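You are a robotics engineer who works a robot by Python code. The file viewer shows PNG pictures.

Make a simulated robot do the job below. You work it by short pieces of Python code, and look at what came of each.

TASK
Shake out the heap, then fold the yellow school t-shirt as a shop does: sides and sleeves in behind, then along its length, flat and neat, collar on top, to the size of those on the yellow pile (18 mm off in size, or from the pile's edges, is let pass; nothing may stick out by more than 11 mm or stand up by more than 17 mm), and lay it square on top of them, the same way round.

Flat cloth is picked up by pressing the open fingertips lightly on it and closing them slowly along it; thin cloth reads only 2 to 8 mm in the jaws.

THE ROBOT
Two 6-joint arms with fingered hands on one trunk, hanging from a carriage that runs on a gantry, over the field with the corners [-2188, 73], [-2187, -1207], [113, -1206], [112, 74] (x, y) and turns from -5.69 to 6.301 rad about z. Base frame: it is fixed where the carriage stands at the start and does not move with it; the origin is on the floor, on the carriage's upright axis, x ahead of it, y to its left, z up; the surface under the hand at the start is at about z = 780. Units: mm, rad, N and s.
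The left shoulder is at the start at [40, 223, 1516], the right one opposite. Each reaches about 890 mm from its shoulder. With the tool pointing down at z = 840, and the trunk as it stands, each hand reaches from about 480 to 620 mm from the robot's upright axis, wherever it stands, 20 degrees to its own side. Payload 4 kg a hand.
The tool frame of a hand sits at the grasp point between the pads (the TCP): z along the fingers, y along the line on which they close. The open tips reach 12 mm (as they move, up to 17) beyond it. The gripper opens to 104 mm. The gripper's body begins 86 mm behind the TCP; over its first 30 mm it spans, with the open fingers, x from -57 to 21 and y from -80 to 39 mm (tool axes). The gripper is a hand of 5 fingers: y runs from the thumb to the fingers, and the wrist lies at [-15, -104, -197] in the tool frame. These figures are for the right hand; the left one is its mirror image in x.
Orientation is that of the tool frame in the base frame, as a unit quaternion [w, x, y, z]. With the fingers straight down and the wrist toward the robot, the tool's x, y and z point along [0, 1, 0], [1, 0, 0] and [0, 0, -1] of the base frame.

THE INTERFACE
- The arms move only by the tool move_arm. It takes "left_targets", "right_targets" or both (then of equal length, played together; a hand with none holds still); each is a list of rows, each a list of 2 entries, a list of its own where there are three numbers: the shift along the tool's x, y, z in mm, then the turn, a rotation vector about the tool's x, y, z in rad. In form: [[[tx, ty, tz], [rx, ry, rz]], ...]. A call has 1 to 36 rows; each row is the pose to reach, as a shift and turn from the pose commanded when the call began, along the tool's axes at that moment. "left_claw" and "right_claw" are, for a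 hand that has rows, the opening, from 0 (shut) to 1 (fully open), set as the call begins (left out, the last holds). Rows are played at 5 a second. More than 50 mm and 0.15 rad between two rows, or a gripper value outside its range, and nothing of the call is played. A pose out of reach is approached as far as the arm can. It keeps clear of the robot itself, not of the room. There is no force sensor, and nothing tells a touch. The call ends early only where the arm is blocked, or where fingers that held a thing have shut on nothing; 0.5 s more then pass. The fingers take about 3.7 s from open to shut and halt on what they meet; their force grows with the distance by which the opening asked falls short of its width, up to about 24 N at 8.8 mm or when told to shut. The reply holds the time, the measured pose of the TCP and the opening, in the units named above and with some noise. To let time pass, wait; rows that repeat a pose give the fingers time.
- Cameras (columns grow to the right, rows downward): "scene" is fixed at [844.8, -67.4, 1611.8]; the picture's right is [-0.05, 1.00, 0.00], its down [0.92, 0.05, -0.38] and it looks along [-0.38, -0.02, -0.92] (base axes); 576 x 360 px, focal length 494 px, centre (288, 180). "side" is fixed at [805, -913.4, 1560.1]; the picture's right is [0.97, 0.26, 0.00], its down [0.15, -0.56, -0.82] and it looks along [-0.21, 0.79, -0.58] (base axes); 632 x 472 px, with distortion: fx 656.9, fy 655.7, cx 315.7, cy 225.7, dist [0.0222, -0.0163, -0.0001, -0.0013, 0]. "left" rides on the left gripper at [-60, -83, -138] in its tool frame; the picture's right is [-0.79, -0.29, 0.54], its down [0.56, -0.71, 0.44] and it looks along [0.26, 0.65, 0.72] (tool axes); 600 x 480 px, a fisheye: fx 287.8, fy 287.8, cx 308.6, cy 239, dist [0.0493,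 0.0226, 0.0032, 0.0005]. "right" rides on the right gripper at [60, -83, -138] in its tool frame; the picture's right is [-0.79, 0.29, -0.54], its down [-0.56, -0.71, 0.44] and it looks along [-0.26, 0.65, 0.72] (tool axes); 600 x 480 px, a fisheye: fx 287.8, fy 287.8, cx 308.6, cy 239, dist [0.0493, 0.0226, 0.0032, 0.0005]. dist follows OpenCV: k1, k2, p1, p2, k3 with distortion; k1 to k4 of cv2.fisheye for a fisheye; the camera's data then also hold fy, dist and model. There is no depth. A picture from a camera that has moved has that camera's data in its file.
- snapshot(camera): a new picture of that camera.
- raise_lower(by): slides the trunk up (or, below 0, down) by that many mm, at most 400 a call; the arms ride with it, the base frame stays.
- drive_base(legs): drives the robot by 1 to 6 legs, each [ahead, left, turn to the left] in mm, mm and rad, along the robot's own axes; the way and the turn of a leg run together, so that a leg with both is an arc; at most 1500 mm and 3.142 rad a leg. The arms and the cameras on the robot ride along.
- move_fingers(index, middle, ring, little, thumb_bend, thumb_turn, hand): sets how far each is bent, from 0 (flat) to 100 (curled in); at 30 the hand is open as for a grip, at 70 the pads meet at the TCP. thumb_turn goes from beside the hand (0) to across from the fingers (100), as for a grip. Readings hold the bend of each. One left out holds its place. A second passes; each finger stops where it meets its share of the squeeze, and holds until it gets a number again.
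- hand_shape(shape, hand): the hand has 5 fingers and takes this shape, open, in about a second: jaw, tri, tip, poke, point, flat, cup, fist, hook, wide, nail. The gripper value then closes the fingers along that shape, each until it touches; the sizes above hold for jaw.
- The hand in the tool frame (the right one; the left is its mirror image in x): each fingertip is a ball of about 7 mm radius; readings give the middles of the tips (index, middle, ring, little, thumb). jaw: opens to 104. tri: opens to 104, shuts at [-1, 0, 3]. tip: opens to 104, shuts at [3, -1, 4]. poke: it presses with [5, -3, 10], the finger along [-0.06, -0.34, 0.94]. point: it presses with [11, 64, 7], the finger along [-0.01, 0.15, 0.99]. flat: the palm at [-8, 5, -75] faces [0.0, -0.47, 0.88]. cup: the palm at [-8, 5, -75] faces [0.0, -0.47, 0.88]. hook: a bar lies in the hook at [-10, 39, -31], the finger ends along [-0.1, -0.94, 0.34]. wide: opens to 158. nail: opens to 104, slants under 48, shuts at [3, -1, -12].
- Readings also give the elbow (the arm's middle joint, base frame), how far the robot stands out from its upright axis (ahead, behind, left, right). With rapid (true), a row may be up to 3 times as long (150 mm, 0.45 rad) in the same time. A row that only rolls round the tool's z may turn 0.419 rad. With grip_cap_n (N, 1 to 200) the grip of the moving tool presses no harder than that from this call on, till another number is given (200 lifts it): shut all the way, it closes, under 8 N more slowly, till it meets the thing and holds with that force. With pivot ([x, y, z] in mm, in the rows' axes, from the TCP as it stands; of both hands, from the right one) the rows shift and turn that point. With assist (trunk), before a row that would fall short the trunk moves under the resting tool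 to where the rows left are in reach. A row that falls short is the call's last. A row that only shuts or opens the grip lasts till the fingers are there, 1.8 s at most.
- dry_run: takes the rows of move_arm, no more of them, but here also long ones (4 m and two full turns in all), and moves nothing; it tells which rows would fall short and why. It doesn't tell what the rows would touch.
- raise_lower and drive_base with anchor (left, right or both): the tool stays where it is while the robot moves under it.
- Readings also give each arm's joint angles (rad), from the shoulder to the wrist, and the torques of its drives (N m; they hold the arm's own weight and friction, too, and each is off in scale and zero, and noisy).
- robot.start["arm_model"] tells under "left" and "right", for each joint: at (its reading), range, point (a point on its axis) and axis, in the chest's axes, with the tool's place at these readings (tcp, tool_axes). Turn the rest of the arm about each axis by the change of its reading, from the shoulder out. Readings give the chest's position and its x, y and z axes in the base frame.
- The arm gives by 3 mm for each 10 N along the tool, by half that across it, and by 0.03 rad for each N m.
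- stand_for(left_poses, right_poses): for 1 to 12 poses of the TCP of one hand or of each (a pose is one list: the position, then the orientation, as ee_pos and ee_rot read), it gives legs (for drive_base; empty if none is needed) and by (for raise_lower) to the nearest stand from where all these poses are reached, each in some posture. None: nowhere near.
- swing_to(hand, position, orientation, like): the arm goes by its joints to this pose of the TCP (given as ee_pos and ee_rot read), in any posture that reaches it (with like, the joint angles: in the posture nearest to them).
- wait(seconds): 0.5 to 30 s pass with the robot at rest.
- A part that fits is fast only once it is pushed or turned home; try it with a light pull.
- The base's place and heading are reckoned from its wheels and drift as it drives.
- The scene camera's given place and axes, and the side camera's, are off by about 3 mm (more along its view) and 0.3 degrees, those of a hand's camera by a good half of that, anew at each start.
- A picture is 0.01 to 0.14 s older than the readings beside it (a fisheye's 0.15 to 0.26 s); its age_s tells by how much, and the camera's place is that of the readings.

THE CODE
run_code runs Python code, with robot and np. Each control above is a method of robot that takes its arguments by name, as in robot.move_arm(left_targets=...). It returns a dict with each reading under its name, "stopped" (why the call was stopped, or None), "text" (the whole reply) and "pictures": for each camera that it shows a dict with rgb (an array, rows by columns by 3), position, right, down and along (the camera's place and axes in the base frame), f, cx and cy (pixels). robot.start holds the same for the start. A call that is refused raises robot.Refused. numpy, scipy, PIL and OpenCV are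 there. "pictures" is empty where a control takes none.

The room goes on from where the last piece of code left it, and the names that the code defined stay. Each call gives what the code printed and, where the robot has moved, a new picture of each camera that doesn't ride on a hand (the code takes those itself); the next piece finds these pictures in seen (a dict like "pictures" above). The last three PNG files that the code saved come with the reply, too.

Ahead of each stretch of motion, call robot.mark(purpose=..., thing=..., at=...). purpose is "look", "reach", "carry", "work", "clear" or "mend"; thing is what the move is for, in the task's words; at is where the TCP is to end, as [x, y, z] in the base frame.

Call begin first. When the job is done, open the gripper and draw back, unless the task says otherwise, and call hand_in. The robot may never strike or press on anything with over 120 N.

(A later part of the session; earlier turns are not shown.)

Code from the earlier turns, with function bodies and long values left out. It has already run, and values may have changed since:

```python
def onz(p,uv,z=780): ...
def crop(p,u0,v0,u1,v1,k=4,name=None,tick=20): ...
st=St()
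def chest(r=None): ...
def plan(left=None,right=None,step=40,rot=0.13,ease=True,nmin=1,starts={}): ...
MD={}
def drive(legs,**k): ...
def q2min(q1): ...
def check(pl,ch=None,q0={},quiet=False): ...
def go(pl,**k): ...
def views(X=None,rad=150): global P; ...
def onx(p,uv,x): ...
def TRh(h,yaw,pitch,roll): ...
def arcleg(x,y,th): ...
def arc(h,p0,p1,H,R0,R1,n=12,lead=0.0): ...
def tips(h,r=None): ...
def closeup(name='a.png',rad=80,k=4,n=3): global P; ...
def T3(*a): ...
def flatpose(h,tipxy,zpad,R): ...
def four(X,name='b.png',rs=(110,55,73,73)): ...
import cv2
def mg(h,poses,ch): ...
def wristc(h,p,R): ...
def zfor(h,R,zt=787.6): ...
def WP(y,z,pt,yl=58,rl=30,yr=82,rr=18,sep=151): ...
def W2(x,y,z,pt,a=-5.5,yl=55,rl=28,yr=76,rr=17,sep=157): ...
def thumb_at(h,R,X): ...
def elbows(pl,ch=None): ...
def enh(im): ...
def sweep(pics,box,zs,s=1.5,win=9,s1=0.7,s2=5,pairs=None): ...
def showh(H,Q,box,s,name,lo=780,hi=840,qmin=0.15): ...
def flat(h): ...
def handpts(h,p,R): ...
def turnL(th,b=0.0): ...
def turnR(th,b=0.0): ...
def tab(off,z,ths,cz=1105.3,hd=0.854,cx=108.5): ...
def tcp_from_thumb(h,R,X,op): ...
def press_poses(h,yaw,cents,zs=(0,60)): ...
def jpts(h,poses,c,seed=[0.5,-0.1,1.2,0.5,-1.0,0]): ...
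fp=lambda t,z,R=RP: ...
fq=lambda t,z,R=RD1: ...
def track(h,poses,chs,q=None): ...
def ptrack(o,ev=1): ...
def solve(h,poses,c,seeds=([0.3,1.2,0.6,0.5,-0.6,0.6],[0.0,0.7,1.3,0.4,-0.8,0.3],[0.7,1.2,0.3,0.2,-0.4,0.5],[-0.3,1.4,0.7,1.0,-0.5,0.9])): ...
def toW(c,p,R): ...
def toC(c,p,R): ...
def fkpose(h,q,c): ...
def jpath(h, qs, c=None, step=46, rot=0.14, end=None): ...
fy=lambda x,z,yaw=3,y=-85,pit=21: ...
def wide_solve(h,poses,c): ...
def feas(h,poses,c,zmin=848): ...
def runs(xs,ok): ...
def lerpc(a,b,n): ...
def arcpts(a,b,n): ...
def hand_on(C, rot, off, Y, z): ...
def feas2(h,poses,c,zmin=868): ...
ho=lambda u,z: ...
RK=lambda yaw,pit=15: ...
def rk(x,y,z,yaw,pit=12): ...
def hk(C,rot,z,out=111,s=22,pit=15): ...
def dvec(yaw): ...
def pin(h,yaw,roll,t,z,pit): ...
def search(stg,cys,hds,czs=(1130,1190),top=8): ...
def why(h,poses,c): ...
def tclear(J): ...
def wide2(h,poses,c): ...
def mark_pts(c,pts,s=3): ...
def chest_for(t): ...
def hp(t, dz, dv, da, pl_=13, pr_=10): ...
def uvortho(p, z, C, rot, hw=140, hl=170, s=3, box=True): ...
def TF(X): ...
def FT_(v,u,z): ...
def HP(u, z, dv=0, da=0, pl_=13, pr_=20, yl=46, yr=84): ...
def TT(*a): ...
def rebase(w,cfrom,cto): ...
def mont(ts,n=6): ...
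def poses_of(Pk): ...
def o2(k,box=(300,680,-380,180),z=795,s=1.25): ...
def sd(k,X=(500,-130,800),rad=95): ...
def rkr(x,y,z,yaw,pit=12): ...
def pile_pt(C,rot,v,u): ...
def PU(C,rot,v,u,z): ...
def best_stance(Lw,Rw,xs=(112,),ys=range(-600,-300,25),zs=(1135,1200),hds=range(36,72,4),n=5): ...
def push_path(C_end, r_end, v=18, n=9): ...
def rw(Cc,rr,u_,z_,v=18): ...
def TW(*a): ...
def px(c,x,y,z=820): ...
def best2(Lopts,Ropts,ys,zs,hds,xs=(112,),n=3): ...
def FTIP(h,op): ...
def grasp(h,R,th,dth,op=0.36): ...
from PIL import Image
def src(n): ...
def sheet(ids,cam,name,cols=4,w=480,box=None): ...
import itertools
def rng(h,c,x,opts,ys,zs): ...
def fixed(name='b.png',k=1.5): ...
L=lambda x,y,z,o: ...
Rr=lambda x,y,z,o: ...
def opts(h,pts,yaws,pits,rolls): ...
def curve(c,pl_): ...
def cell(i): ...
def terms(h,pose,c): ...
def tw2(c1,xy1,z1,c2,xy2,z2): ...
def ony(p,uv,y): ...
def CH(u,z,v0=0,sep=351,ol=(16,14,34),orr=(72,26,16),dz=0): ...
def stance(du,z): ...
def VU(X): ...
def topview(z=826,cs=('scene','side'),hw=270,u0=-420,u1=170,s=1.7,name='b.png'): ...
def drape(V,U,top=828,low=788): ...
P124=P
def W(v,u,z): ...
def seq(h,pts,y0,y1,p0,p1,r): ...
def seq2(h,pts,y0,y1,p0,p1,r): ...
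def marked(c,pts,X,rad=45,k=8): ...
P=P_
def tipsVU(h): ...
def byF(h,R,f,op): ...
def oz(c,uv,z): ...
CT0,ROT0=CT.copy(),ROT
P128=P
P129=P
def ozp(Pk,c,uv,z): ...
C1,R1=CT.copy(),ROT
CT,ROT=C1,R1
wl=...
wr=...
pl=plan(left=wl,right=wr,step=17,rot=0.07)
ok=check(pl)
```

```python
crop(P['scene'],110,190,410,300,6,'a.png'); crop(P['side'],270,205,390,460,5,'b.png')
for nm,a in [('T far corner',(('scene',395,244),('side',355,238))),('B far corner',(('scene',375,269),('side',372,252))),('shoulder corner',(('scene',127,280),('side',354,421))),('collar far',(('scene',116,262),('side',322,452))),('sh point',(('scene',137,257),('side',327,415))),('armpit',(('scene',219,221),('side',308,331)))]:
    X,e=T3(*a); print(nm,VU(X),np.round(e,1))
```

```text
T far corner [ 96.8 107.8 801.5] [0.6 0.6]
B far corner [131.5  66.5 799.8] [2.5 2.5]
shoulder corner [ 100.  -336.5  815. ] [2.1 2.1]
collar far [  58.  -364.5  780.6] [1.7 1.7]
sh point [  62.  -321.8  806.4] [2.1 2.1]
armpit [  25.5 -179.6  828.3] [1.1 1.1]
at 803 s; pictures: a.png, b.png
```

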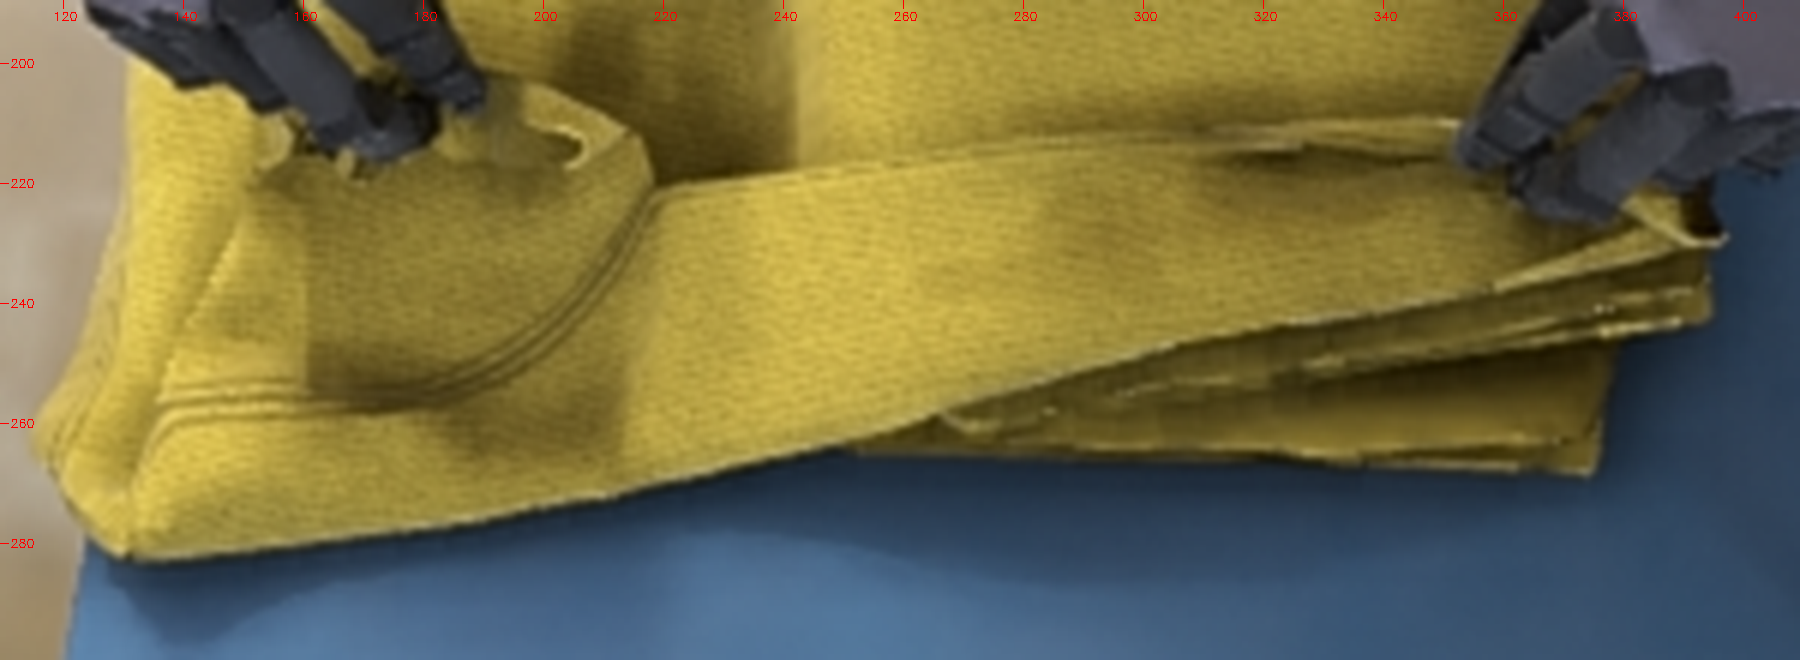

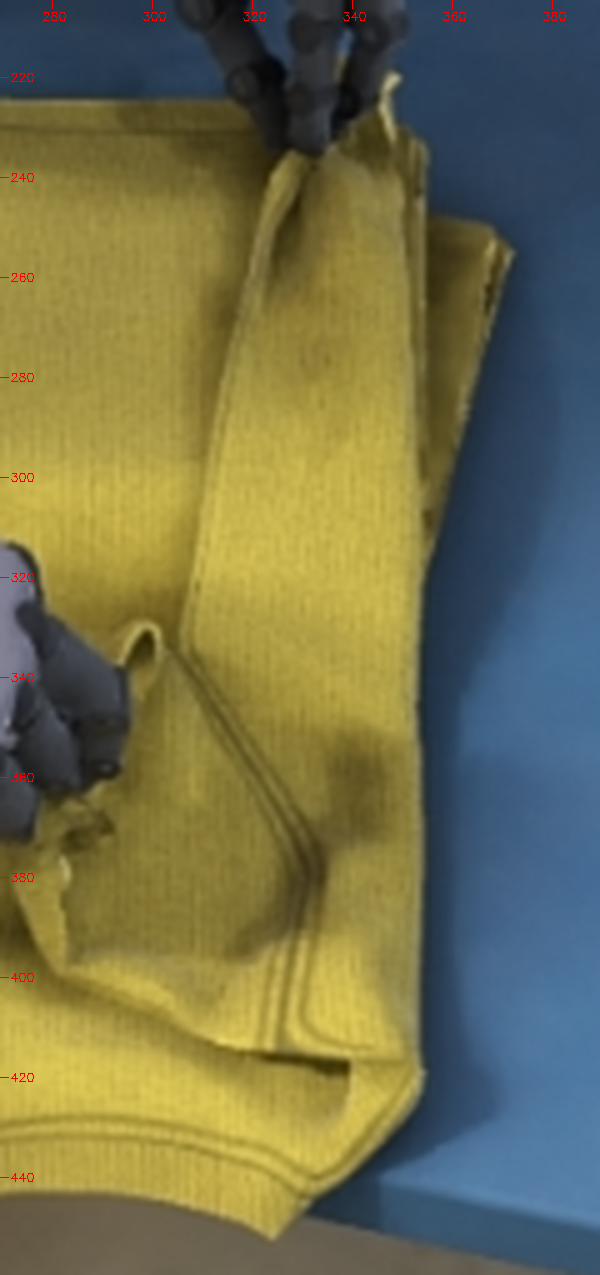

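```python
go(plan(left=[(W(55,56,845),TRh('left',-11,22,20))],right=[(W(-6,-232,808),TRh('right',11,26,18))],step=6))
robot.mark(purpose='clear',thing='far side and sleeve of the yellow school t-shirt',at=W(-90,-235,870).round().tolist())
go(plan(left=[(W(47,57,847),TRh('left',-11,16,20))],right=[(W(-15,-232,809),TRh('right',11,20,18))],nmin=5,ease=False),lc=0.2,rc=0.2)
wl=[(W(28,60,845),TRh('left',-11,6,20)),(W(0,62,848),TRh('left',-11,4,20)),(W(-15,70,895),TRh('left',-12,4,20))]
wr=[(W(-40,-232,806),TRh('right',12,8,18)),(W(-68,-234,810),TRh('right',12,6,18)),(W(-90,-235,870),TRh('right',13,6,18))]
go(plan(left=wl,right=wr,step=14,rot=0.08))
views(); P133=P; topview(drape)
```

```text
left n 5 maxerr 0.0  body 0.09@0 lim 0.30 |q5| 0.95 dq 0.01 elb y<80 z>956 wr y<154 z>973 end [-0.12 -0.09  1.96  0.56 -0.95 -0.36]
right n 5 maxerr 0.0  body 0.14@0 lim 0.35 |q5| 0.69 dq 0.02 elb y<-320 z>959 wr y<-359 z>927 end [-0.25 -0.05  1.93  0.6  -0.69 -0.4 ]
t 804.8 stopped None chest [ 111.5   -113.8   1300.       0.053]
  left [586.   43.3 845.2] err [0.3 0.5 0.2] rot err 0.003 w 0.0 q [-0.12 -0.09  0.    1.96  0.56 -0.96 -0.35] elb [130.0, 80.0, 956.1]
  right [ 581.2 -251.7  808. ] err [ 0.4 -0.1  0. ] rot err 0.004 w 0.0 q [-0.25 -0.04  0.    1.93  0.6  -0.68 -0.41] elb [108.0, -322.0, 959.0]
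left n 5 maxerr 0.0  body 0.07@4 lim 0.28 |q5| 0.98 dq 0.03 elb y<78 z>956 wr y<154 z>977 end [-0.1  -0.12  1.99  0.46 -1.09 -0.28]
right n 5 maxerr 0.0  body 0.13@4 lim 0.34 |q5| 0.71 dq 0.03 elb y<-315 z>959 wr y<-358 z>931 end [-0.23 -0.06  1.96  0.48 -0.82 -0.29]
t 806.1 stopped None chest [ 111.5   -113.8   1300.       0.053]
  left [577.8  42.6 847.2] err [0.1 0.4 0.2] rot err 0.003 w 22.4 q [-0.1  -0.12  0.    1.99  0.46 -1.09 -0.28] elb [139.0, 71.0, 957.0]
  right [ 572.1 -253.4  808.8] err [ 0.2 -0.1 -0.2] rot err 0.003 w 21.3 q [-0.23 -0.06  0.    1.96  0.48 -0.82 -0.29] elb [113.0, -315.0, 959.0]
left n 11 maxerr 0.0  body -0.00@8 lim 0.21 |q5| 1.12 dq 0.07 elb y<69 z>957 wr y<150 z>995 end [-0.11 -0.19  2.24  0.31 -1.51 -0.16]
right n 11 maxerr 0.0  body 0.12@2 lim 0.22 |q5| 0.86 dq 0.09 elb y<-311 z>958 wr y<-358 z>950 end [-0.29 -0.05  2.3   0.36 -1.3  -0.09]
t 808.8 stopped None chest [ 111.5   -113.8   1300.       0.053]
  left [514.5  43.2 894.7] err [ 0.2  0.  -0.3] rot err 0.006 w 22.4 q [-0.11 -0.19  0.    2.24  0.31 -1.51 -0.16] elb [136.0, 46.0, 961.0]
  right [ 498.9 -270.6  869.9] err [ 0.  -0.  -0.1] rot err 0.004 w 21.3 q [-0.3  -0.05  0.    2.3   0.36 -1.3  -0.09] elb [91.0, -321.0, 963.0]
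at 809 s; pictures: scene, side, a.png, b.png
```

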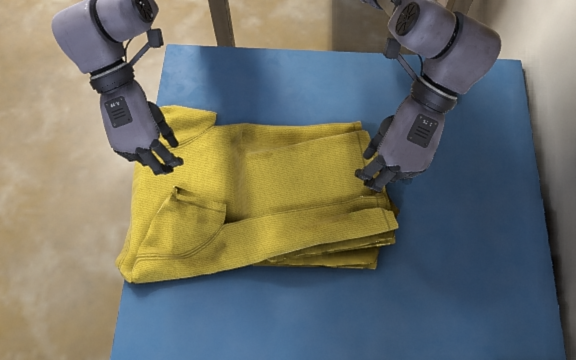

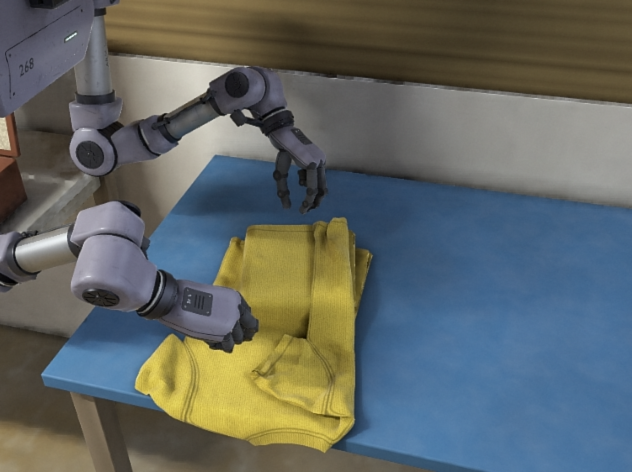

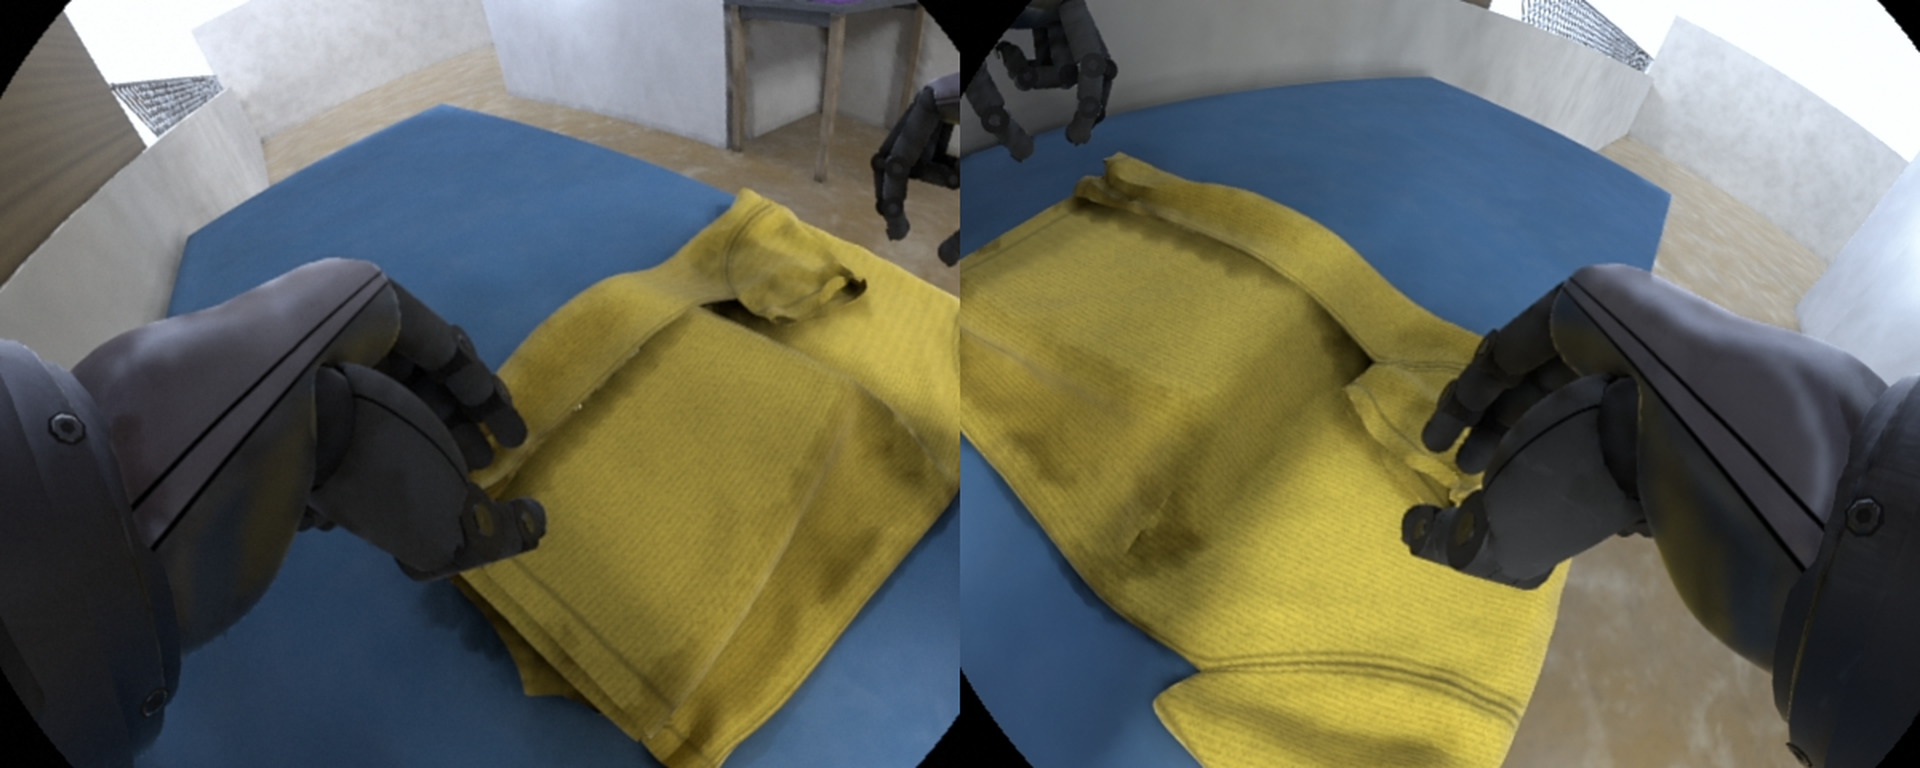

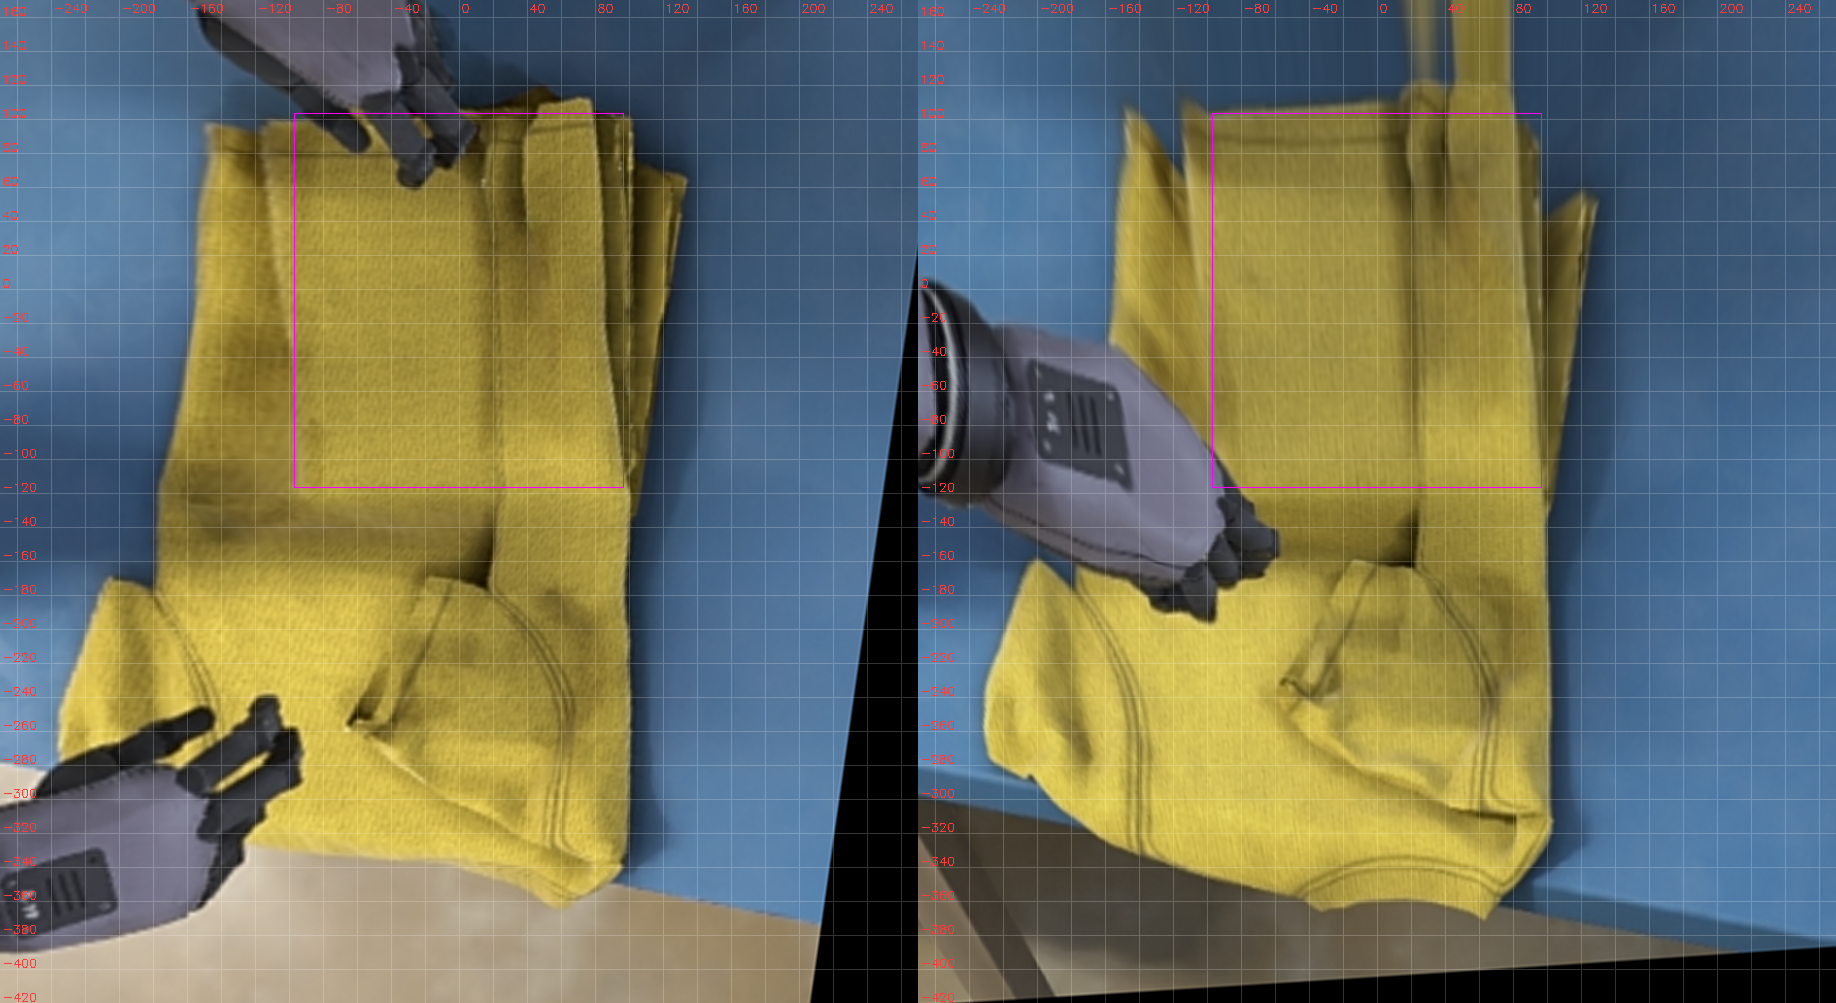

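```python
S3=(20,-125,1300,np.radians(3))
c=chest()
nl=[(W(-135,55,792),TRh('left',-12,8,16)),(W(-100,55,876),TRh('left',-10,-6,16)),(W(-58,56,845),TRh('left',-8,-22,16))]
nr=[(W(-208,-220,792),TRh('right',4,8,20)),(W(-95,-228,890),TRh('right',14,-6,18)),(W(28,-232,818),TRh('right',24,-22,16))]
for S in [S3,(-20,-125,1300,np.radians(3)),(20,-105,1330,np.radians(0)),(-10,-110,1330,np.radians(0)),(-10,-135,1330,np.radians(5))]:
    print(S)
    for q in nl: print('  L',terms('left',q,S))
    for q in nr: print('  R',terms('right',q,S))
```

```text
(20, -125, 1300, np.float64(0.05235987755982989))
  L m -0.29 lim 0.11 body -0.10 q [-0.3  -0.29  2.04  0.28 -1.1  -0.41] elb [-14  -1 976] wr [287 100 961]
  L m -0.55 lim 0.03 body -0.18 q [-0.   -0.37  2.08  0.01 -1.61 -0.21] elb [ 84 -24 979] wr [ 363   95 1071]
  L m -0.25 lim 0.13 body -0.08 q [ 0.23 -0.27  1.72 -0.   -1.72 -0.02] elb [159  13 985] wr [ 457   93 1056]
  R m -0.25 lim 0.28 body 0.07 q [-0.46 -0.12  2.13  0.32 -0.92 -0.11] elb [ -55 -311  980] wr [ 258 -369  956]
  R m 0.22 lim 0.29 body 0.07 q [ 0.12 -0.12  2.02  0.24 -1.63 -0.01] elb [ 139 -302  964] wr [ 429 -358 1083]
  R m 0.29 lim 0.29 body 0.20 q [ 0.65 -0.11  1.02  0.21 -1.48 -0.17] elb [ 301 -296 1046] wr [ 617 -319 1029]
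(-20, -125, 1300, np.float64(0.05235987755982989))
  L m -0.23 lim 0.13 body -0.08 q [-0.18 -0.27  1.94  0.27 -1.1  -0.37] elb [-17   8 968] wr [287 100 961]
  L m -0.41 lim 0.07 body -0.14 q [ 0.1  -0.33  1.96  0.03 -1.58 -0.16] elb [ 77  -8 979] wr [ 363   95 1071]
  L m -0.09 lim 0.16 body -0.03 q [ 0.35 -0.24  1.57  0.03 -1.67  0.01] elb [154  24 996] wr [ 457   93 1056]
  R m -0.26 lim 0.30 body 0.09 q [-0.34 -0.1   2.05  0.31 -0.95 -0.07] elb [ -56 -316  967] wr [ 258 -369  956]
  R m 0.30 lim 0.31 body 0.10 q [ 0.22 -0.09  1.88  0.26 -1.59 -0.  ] elb [ 134 -309  972] wr [ 429 -358 1083]
  R m 0.31 lim 0.31 body 0.29 q [ 0.85 -0.09  0.66  0.24 -1.32 -0.2 ] elb [ 307 -300 1097] wr [ 617 -319 1029]
(20, -105, 1330, np.float64(0.0))
  L m -0.29 lim 0.12 body -0.10 q [-0.33 -0.29  1.96  0.28 -0.97 -0.4 ] elb [ -18   21 1008] wr [287 100 961]
  L m -0.52 lim 0.04 body -0.17 q [-0.07 -0.36  2.04  0.01 -1.49 -0.18] elb [  69   -4 1007] wr [ 363   95 1071]
  L m -0.20 lim 0.15 body -0.07 q [ 0.18 -0.26  1.69  0.   -1.63  0.02] elb [ 150   31 1008] wr [ 457   93 1056]
  R m -0.21 lim 0.34 body 0.13 q [-0.42 -0.06  2.02  0.4  -0.87 -0.17] elb [ -51 -306 1004] wr [ 258 -369  956]
  R m 0.26 lim 0.30 body 0.09 q [ 0.12 -0.1   1.92  0.28 -1.55 -0.07] elb [ 130 -292  994] wr [ 429 -358 1083]
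  R m 0.28 lim 0.28 body 0.22 q [ 0.72 -0.12  0.81  0.22 -1.34 -0.24] elb [ 307 -287 1092] wr [ 617 -319 1029]
(-10, -110, 1330, np.float64(0.0))
  L m -0.18 lim 0.15 body -0.06 q [-0.24 -0.25  1.89  0.28 -0.98 -0.36] elb [-21  28 999] wr [287 100 961]
  L m -0.35 lim 0.09 body -0.12 q [ 0.02 -0.31  1.96  0.04 -1.48 -0.13] elb [  65    9 1003] wr [ 363   95 1071]
  L m -0.07 lim 0.18 body -0.02 q [ 0.27 -0.22  1.58  0.04 -1.6   0.04] elb [ 148   38 1014] wr [ 457   93 1056]
  R m -0.22 lim 0.32 body 0.11 q [-0.33 -0.08  1.96  0.38 -0.89 -0.16] elb [ -52 -305  996] wr [ 258 -369  956]
  R m 0.24 lim 0.29 body 0.08 q [ 0.2  -0.11  1.81  0.27 -1.52 -0.07] elb [ 128 -295 1001] wr [ 429 -358 1083]
  R m 0.03 lim 0.29 body 0.29 q [ 0.97 -0.11  0.33  0.26 -1.12 -0.29] elb [ 329 -294 1161] wr [ 617 -319 1029]
(-10, -135, 1330, np.float64(0.08726646259971647))
  L m -0.15 lim 0.16 body -0.05 q [-0.19 -0.24  1.86  0.32 -1.03 -0.42] elb [-15   6 996] wr [287 100 961]
  L m -0.38 lim 0.08 body -0.13 q [ 0.07 -0.32  1.9   0.06 -1.5  -0.2 ] elb [  71  -12 1006] wr [ 363   95 1071]
  L m -0.12 lim 0.15 body -0.04 q [ 0.32 -0.25  1.5   0.03 -1.6  -0.03] elb [ 151   19 1023] wr [ 457   93 1056]
  R m -0.25 lim 0.30 body 0.09 q [-0.39 -0.1   1.99  0.31 -0.83 -0.08] elb [ -55 -329 1002] wr [ 258 -369  956]
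  R m 0.32 lim 0.32 body 0.11 q [ 0.14 -0.08  1.88  0.26 -1.51  0.01] elb [ 125 -320  995] wr [ 429 -358 1083]
  R m 0.33 lim 0.33 body 0.28 q [ 0.78 -0.07  0.69  0.25 -1.28 -0.19] elb [ 309 -305 1108] wr [ 617 -319 1029]
at 809 s; pictures: none, as the robot has not moved
```

```python
def feas3(h,poses,c):
    m,Q,J=feas2(h,poses,c); M=MD[h]; lim=np.minimum(Q-M['lo'],M['hi']-Q).min(1); el=J[:,2]
    mar=np.minimum.reduce([lim,(Q[:,1]-q2min(Q[:,0]))*3,Q[:,2]-0.3,-Q[:,4]-0.25,(el[:,2]-945)/60+(el[:,0]>-30)*1.2])
    return np.where(m<=-1,-1,mar)
res=[]
for S in itertools.product((20,-10,-40),(-170,-150,-130),(1300,),(3,8)):
    c=(S[0],S[1],S[2],np.radians(S[3])); bl=[];br=[]
    for y,r in itertools.product((-22,-14,-6),(18,24,30)):
        bl.append((round(float(feas3('left',[(q[0],TRh('left',y,p,r)) for q,p in zip(nl,(8,-6,-22))],c).min()),2),y,r))
    for y,r in itertools.product((0,8),(16,22)):
        br.append((round(float(feas3('right',[(q[0],TRh('right',y+d,p,r)) for q,p,d in zip(nr,(8,-6,-22),(0,10,20))],c).min()),2),y,r))
    res.append((min(max(bl)[0],max(br)[0]),S,[b for b in sorted(bl,reverse=True)[:4]],max(br)))
res.sort(reverse=True)
for r_ in res[:6]: print(r_)
```

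```text
(0.27, (-10, -130, 1300, 3), [(0.27, -14, 30), (0.25, -22, 30), (0.15, -22, 24), (0.13, -6, 30)], (0.33, 8, 22))
(0.25, (20, -130, 1300, 3), [(0.25, -14, 30), (0.21, -22, 30), (0.11, -22, 24), (0.09, -6, 30)], (0.32, 8, 22))
(0.22, (-10, -150, 1300, 8), [(0.22, -22, 30), (0.13, -14, 30), (0.01, -6, 30), (0.01, -22, 24)], (0.35, 8, 22))
(0.21, (-40, -150, 1300, 8), [(0.24, -22, 30), (0.14, -14, 30), (0.05, -22, 24), (0.03, -6, 30)], (0.21, 8, 16))
(0.2, (20, -150, 1300, 8), [(0.2, -22, 30), (0.13, -14, 30), (-0.01, -6, 30), (-0.01, -22, 24)], (0.33, 8, 22))
(0.16, (-10, -150, 1300, 3), [(0.34, -6, 30), (0.29, -14, 30), (0.27, -14, 24), (0.25, -22, 30)], (0.16, 8, 22))
at 809 s; pictures: none, as the robot has not moved
```

```python
S3=(0,-142,1300,np.radians(3)); c0=chest()
hl=(W(-150,62,868),TRh('left',-8,8,29)); hr=(W(-222,-222,858),TRh('right',6,8,22))
robot.mark(purpose='reach',thing='near hem corner and near cuff of the yellow school t-shirt',at=hr[0].round().tolist())
wl=rebase(hl,S3,c0); wr=rebase(hr,S3,c0); print(VU(wl[0]),VU(wr[0]))
go(plan(left=[wl],right=[wr],step=15,rot=0.07),lc=0.34,rc=0.36)
drive([arcleg(S3[0],S3[1],S3[3])])
views(); P134=P; topview(drape)
Image.fromarray(np.hstack([crop(P['left'],270,230,460,440,5),crop(P['right'],130,230,320,440,5)])).save('c.png')
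```

```text
[-35.2  68.6 868. ] [-107.1 -215.5  858. ]
left n 4 maxerr 0.0  body 0.02@0 lim 0.23 |q5| 1.26 dq 0.09 elb y<83 z>959 wr y<163 z>1017 end [-0.27 -0.07  2.23  0.53 -1.26 -0.07]
right n 4 maxerr 0.0  body 0.03@3 lim 0.20 |q5| 1.16 dq 0.05 elb y<-285 z>964 wr y<-355 z>1019 end [-0.41 -0.16  2.31  0.31 -1.16 -0.08]
t 810.0 stopped None chest [ 111.4   -113.9   1300.       0.053]
  left [494.4  37.9 868.6] err [-0.4  0.   0.6] rot err 0.005 w 36.1 q [-0.27 -0.07  0.    2.23  0.53 -1.26 -0.08] elb [80.0, 83.0, 961.0]
  right [ 478.1 -254.3  857.8] err [-0.3  0.3 -0.2] rot err 0.003 w 36.5 q [-0.41 -0.17  0.    2.31  0.31 -1.15 -0.09] elb [52.0, -283.0, 977.0]
t 811.7 stopped None chest [   1.    -141.6   1300.       0.053]
  left [384.5  10.8 868.5] err [0. 0. 0.] rot err 0.000 w 36.1 q [-0.26 -0.07  0.    2.23  0.53 -1.26 -0.07] elb [-30.0, 56.0, 961.0]
  right [ 368.  -282.   857.8] err [0. 0. 0.] rot err 0.000 w 36.5 q [-0.41 -0.16  0.    2.31  0.31 -1.15 -0.09] elb [-59.0, -312.0, 977.0]
at 812 s; pictures: scene, side, a.png, b.png, c.png
```

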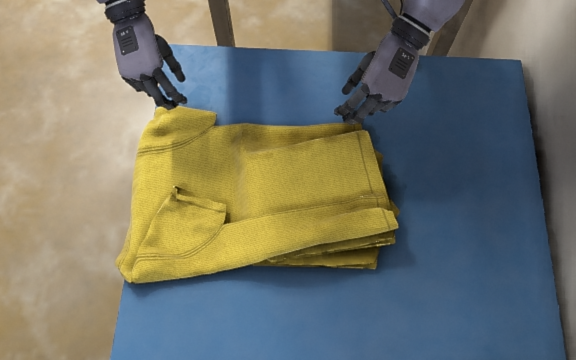

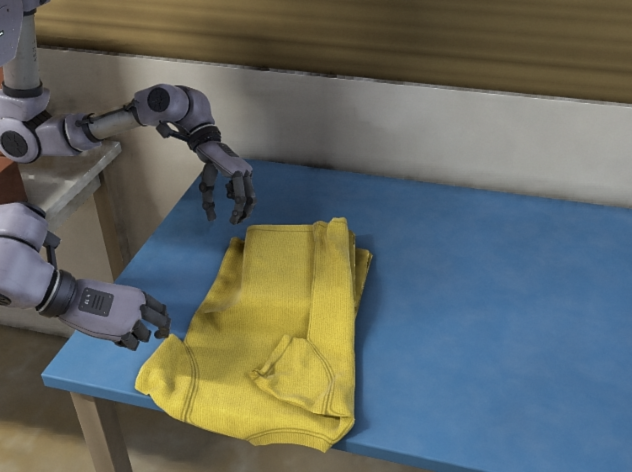

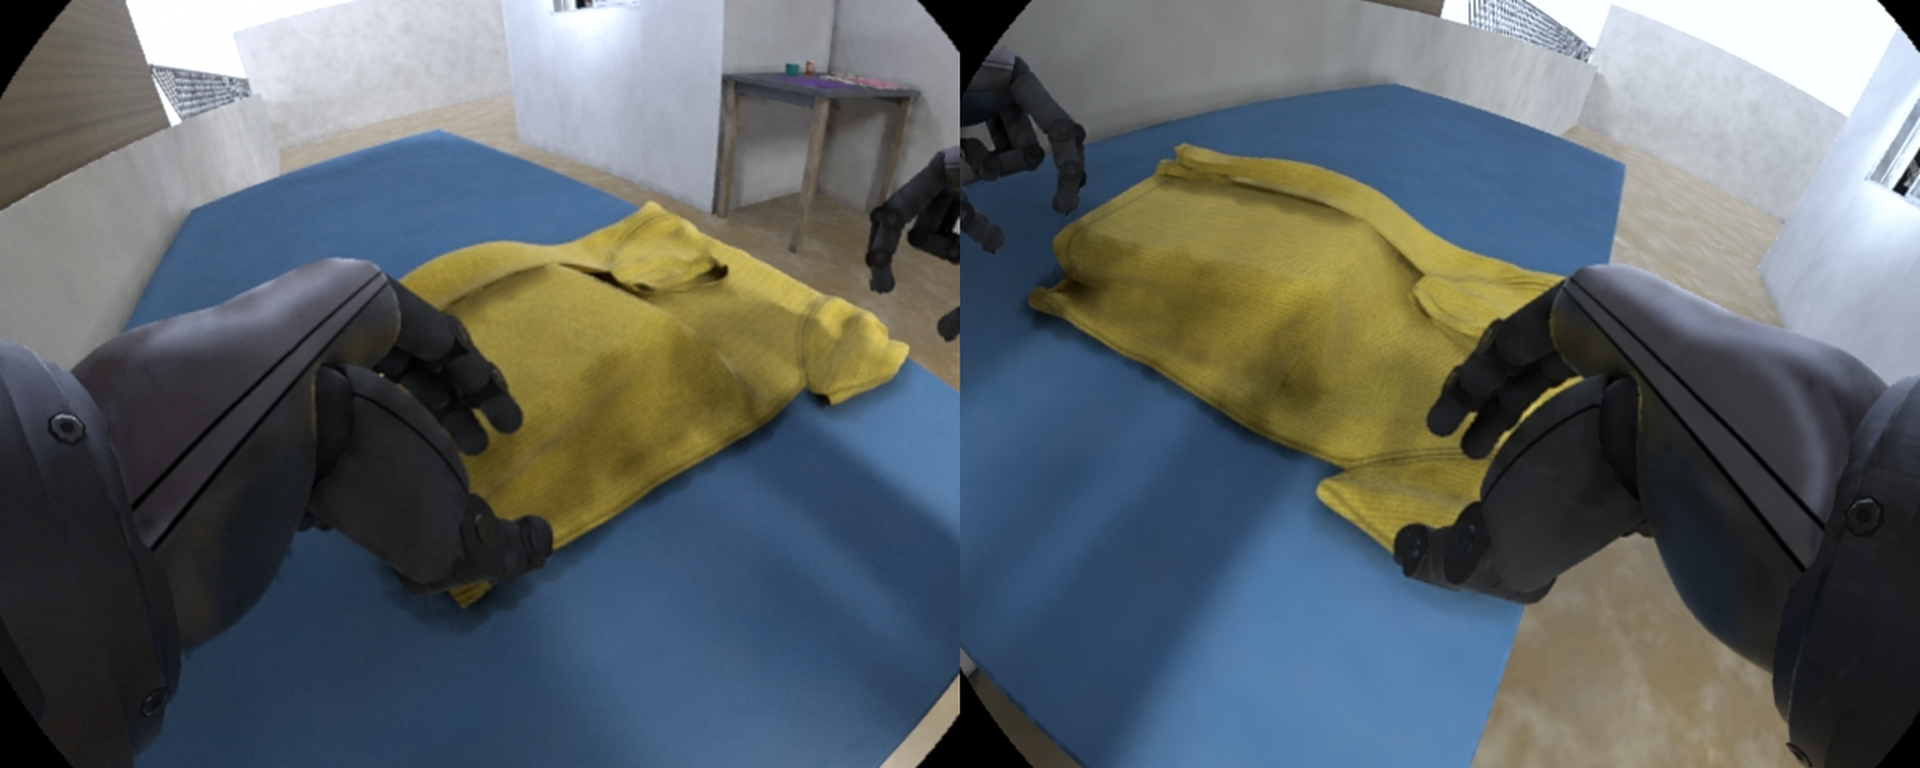

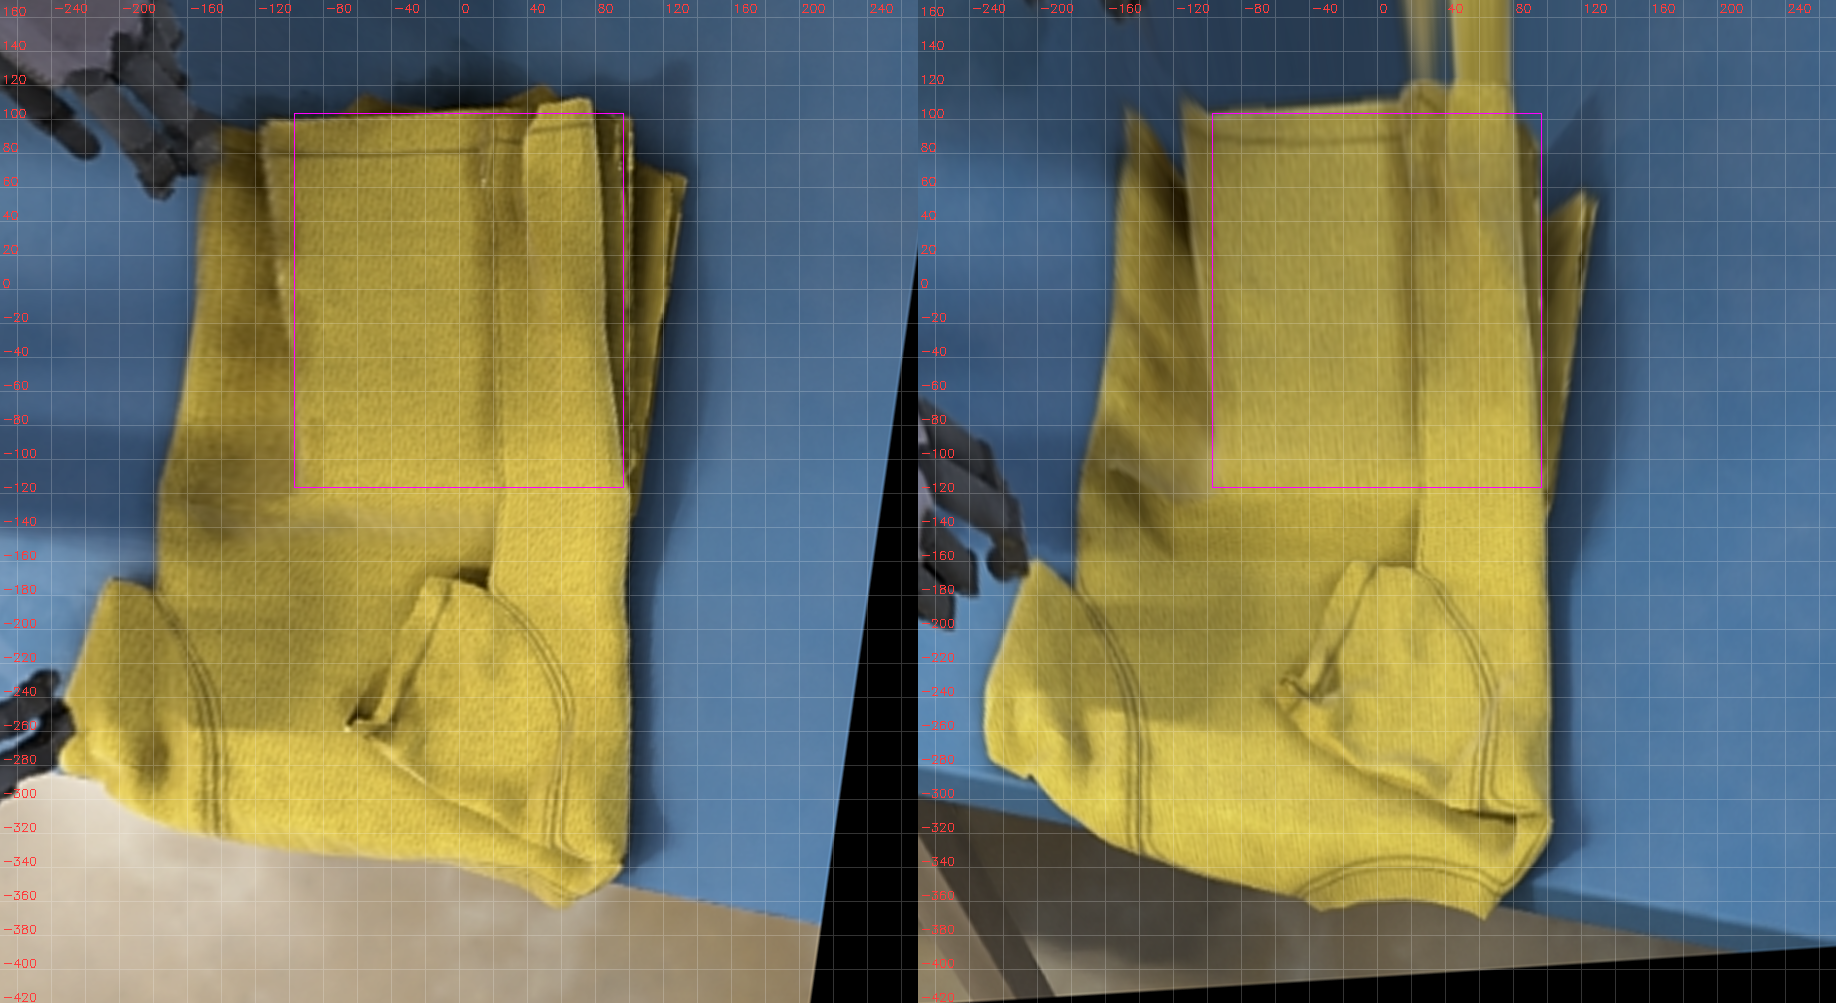

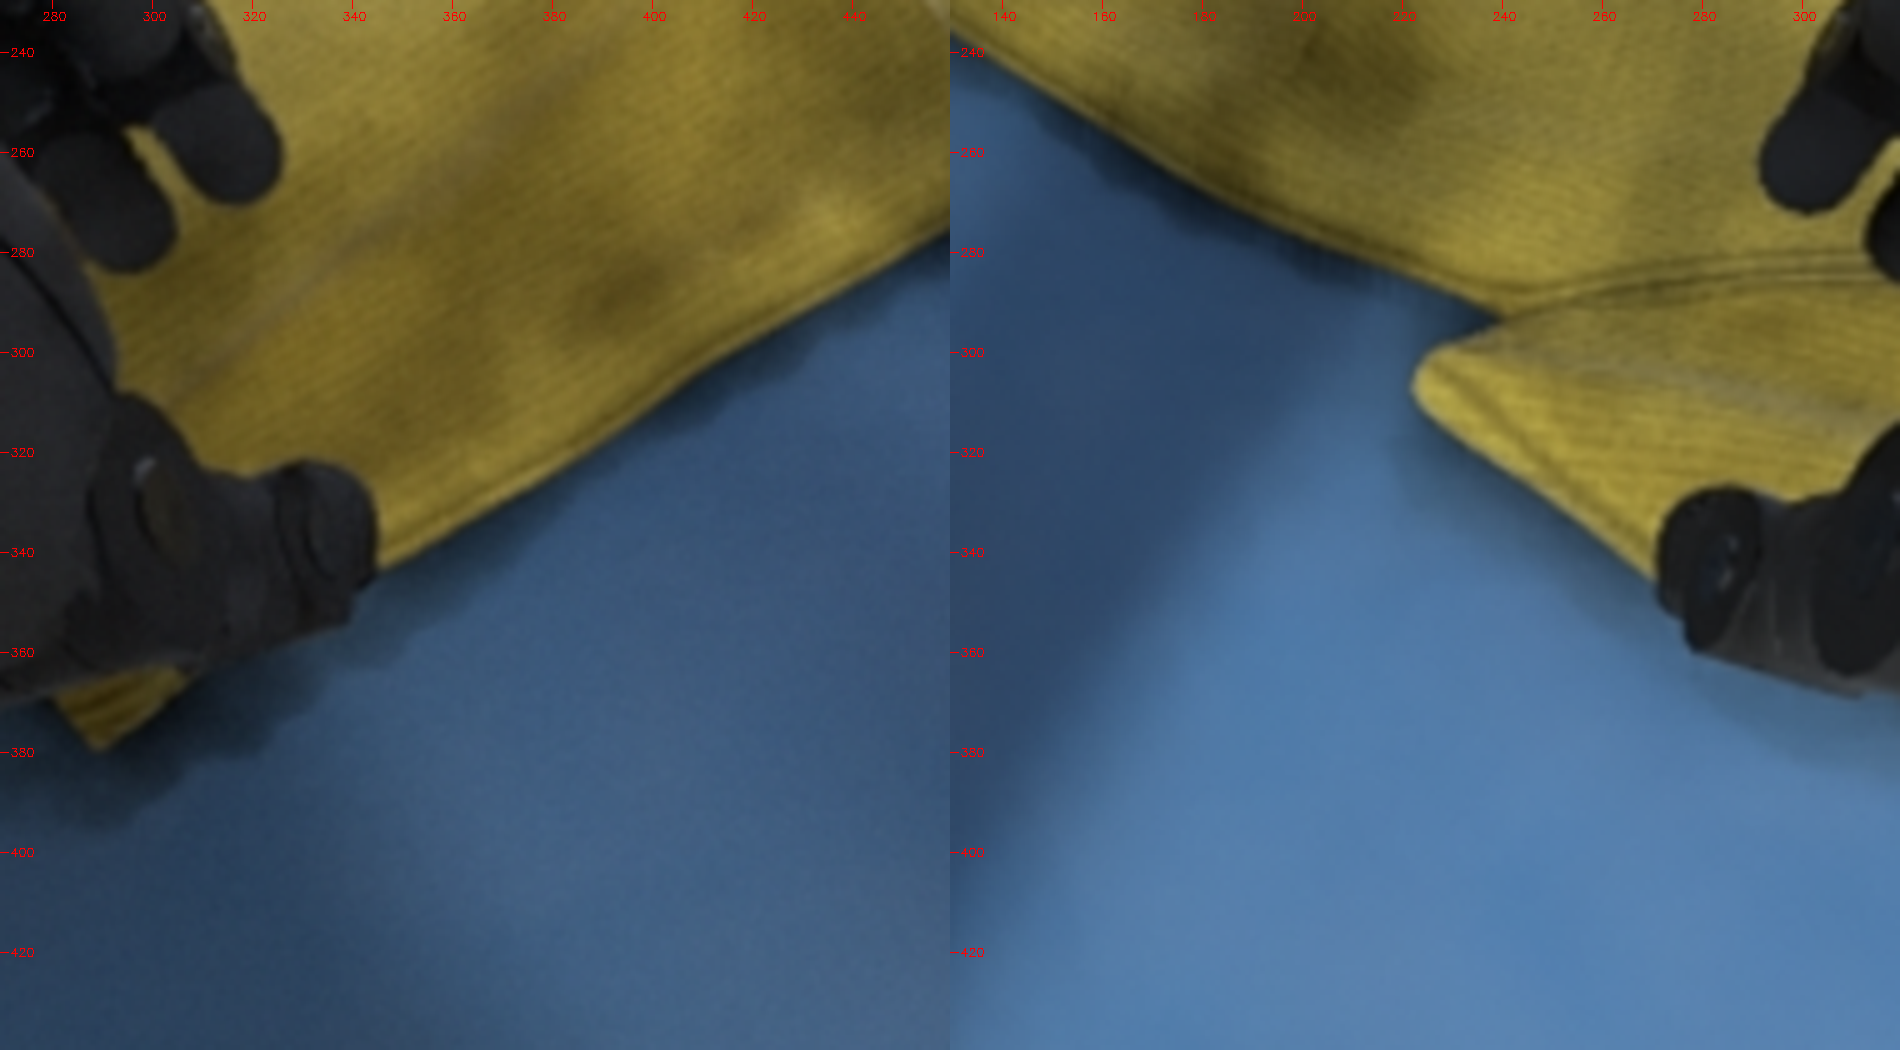

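```python
views(); P135=P
def drape(V,U):
    z=np.where((U>-120)&(np.abs(V)<100),829.,786.)
    return z
topview(790,hw=280)
Image.fromarray(np.hstack([cv2.resize(P['scene']['rgb'],(960,600),interpolation=cv2.INTER_CUBIC),cv2.resize(P['side']['rgb'],(803,600),interpolation=cv2.INTER_CUBIC)])).save('c.png')
print(tipsVU('left'));print(tipsVU('right'))
print(st.r.keys())
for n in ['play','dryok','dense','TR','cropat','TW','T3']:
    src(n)
```

```text
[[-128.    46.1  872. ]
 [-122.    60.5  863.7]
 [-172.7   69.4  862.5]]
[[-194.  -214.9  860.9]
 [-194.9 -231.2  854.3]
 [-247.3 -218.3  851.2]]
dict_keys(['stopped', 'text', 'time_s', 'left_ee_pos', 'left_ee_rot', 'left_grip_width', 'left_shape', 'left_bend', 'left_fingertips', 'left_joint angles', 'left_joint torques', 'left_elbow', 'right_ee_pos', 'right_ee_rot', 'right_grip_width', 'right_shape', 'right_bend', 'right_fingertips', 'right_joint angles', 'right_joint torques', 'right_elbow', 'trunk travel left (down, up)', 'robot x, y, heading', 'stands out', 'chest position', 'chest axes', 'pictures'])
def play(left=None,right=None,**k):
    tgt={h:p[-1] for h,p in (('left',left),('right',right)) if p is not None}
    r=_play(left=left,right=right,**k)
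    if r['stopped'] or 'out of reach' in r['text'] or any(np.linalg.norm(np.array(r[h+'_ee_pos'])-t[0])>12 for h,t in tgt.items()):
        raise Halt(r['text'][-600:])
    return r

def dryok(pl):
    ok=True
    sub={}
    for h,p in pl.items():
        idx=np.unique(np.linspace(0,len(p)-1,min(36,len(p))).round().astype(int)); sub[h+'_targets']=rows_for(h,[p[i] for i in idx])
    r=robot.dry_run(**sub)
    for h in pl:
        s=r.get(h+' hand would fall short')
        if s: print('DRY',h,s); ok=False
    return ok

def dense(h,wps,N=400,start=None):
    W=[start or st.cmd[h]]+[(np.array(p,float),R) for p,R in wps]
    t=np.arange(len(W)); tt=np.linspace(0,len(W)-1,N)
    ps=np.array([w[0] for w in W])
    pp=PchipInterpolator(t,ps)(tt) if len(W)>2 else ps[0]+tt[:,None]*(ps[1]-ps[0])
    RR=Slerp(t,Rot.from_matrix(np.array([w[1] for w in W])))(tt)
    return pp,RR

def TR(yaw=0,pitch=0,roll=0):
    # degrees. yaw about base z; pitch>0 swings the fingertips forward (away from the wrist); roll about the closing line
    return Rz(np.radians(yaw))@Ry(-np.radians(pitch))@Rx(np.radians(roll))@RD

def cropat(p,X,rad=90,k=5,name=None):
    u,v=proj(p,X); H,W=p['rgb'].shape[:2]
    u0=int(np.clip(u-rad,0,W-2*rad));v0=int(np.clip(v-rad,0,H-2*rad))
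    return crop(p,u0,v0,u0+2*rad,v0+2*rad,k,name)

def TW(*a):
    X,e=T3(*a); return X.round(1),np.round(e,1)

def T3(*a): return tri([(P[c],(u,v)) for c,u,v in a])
at 812 s; pictures: a.png, b.png, c.png
```

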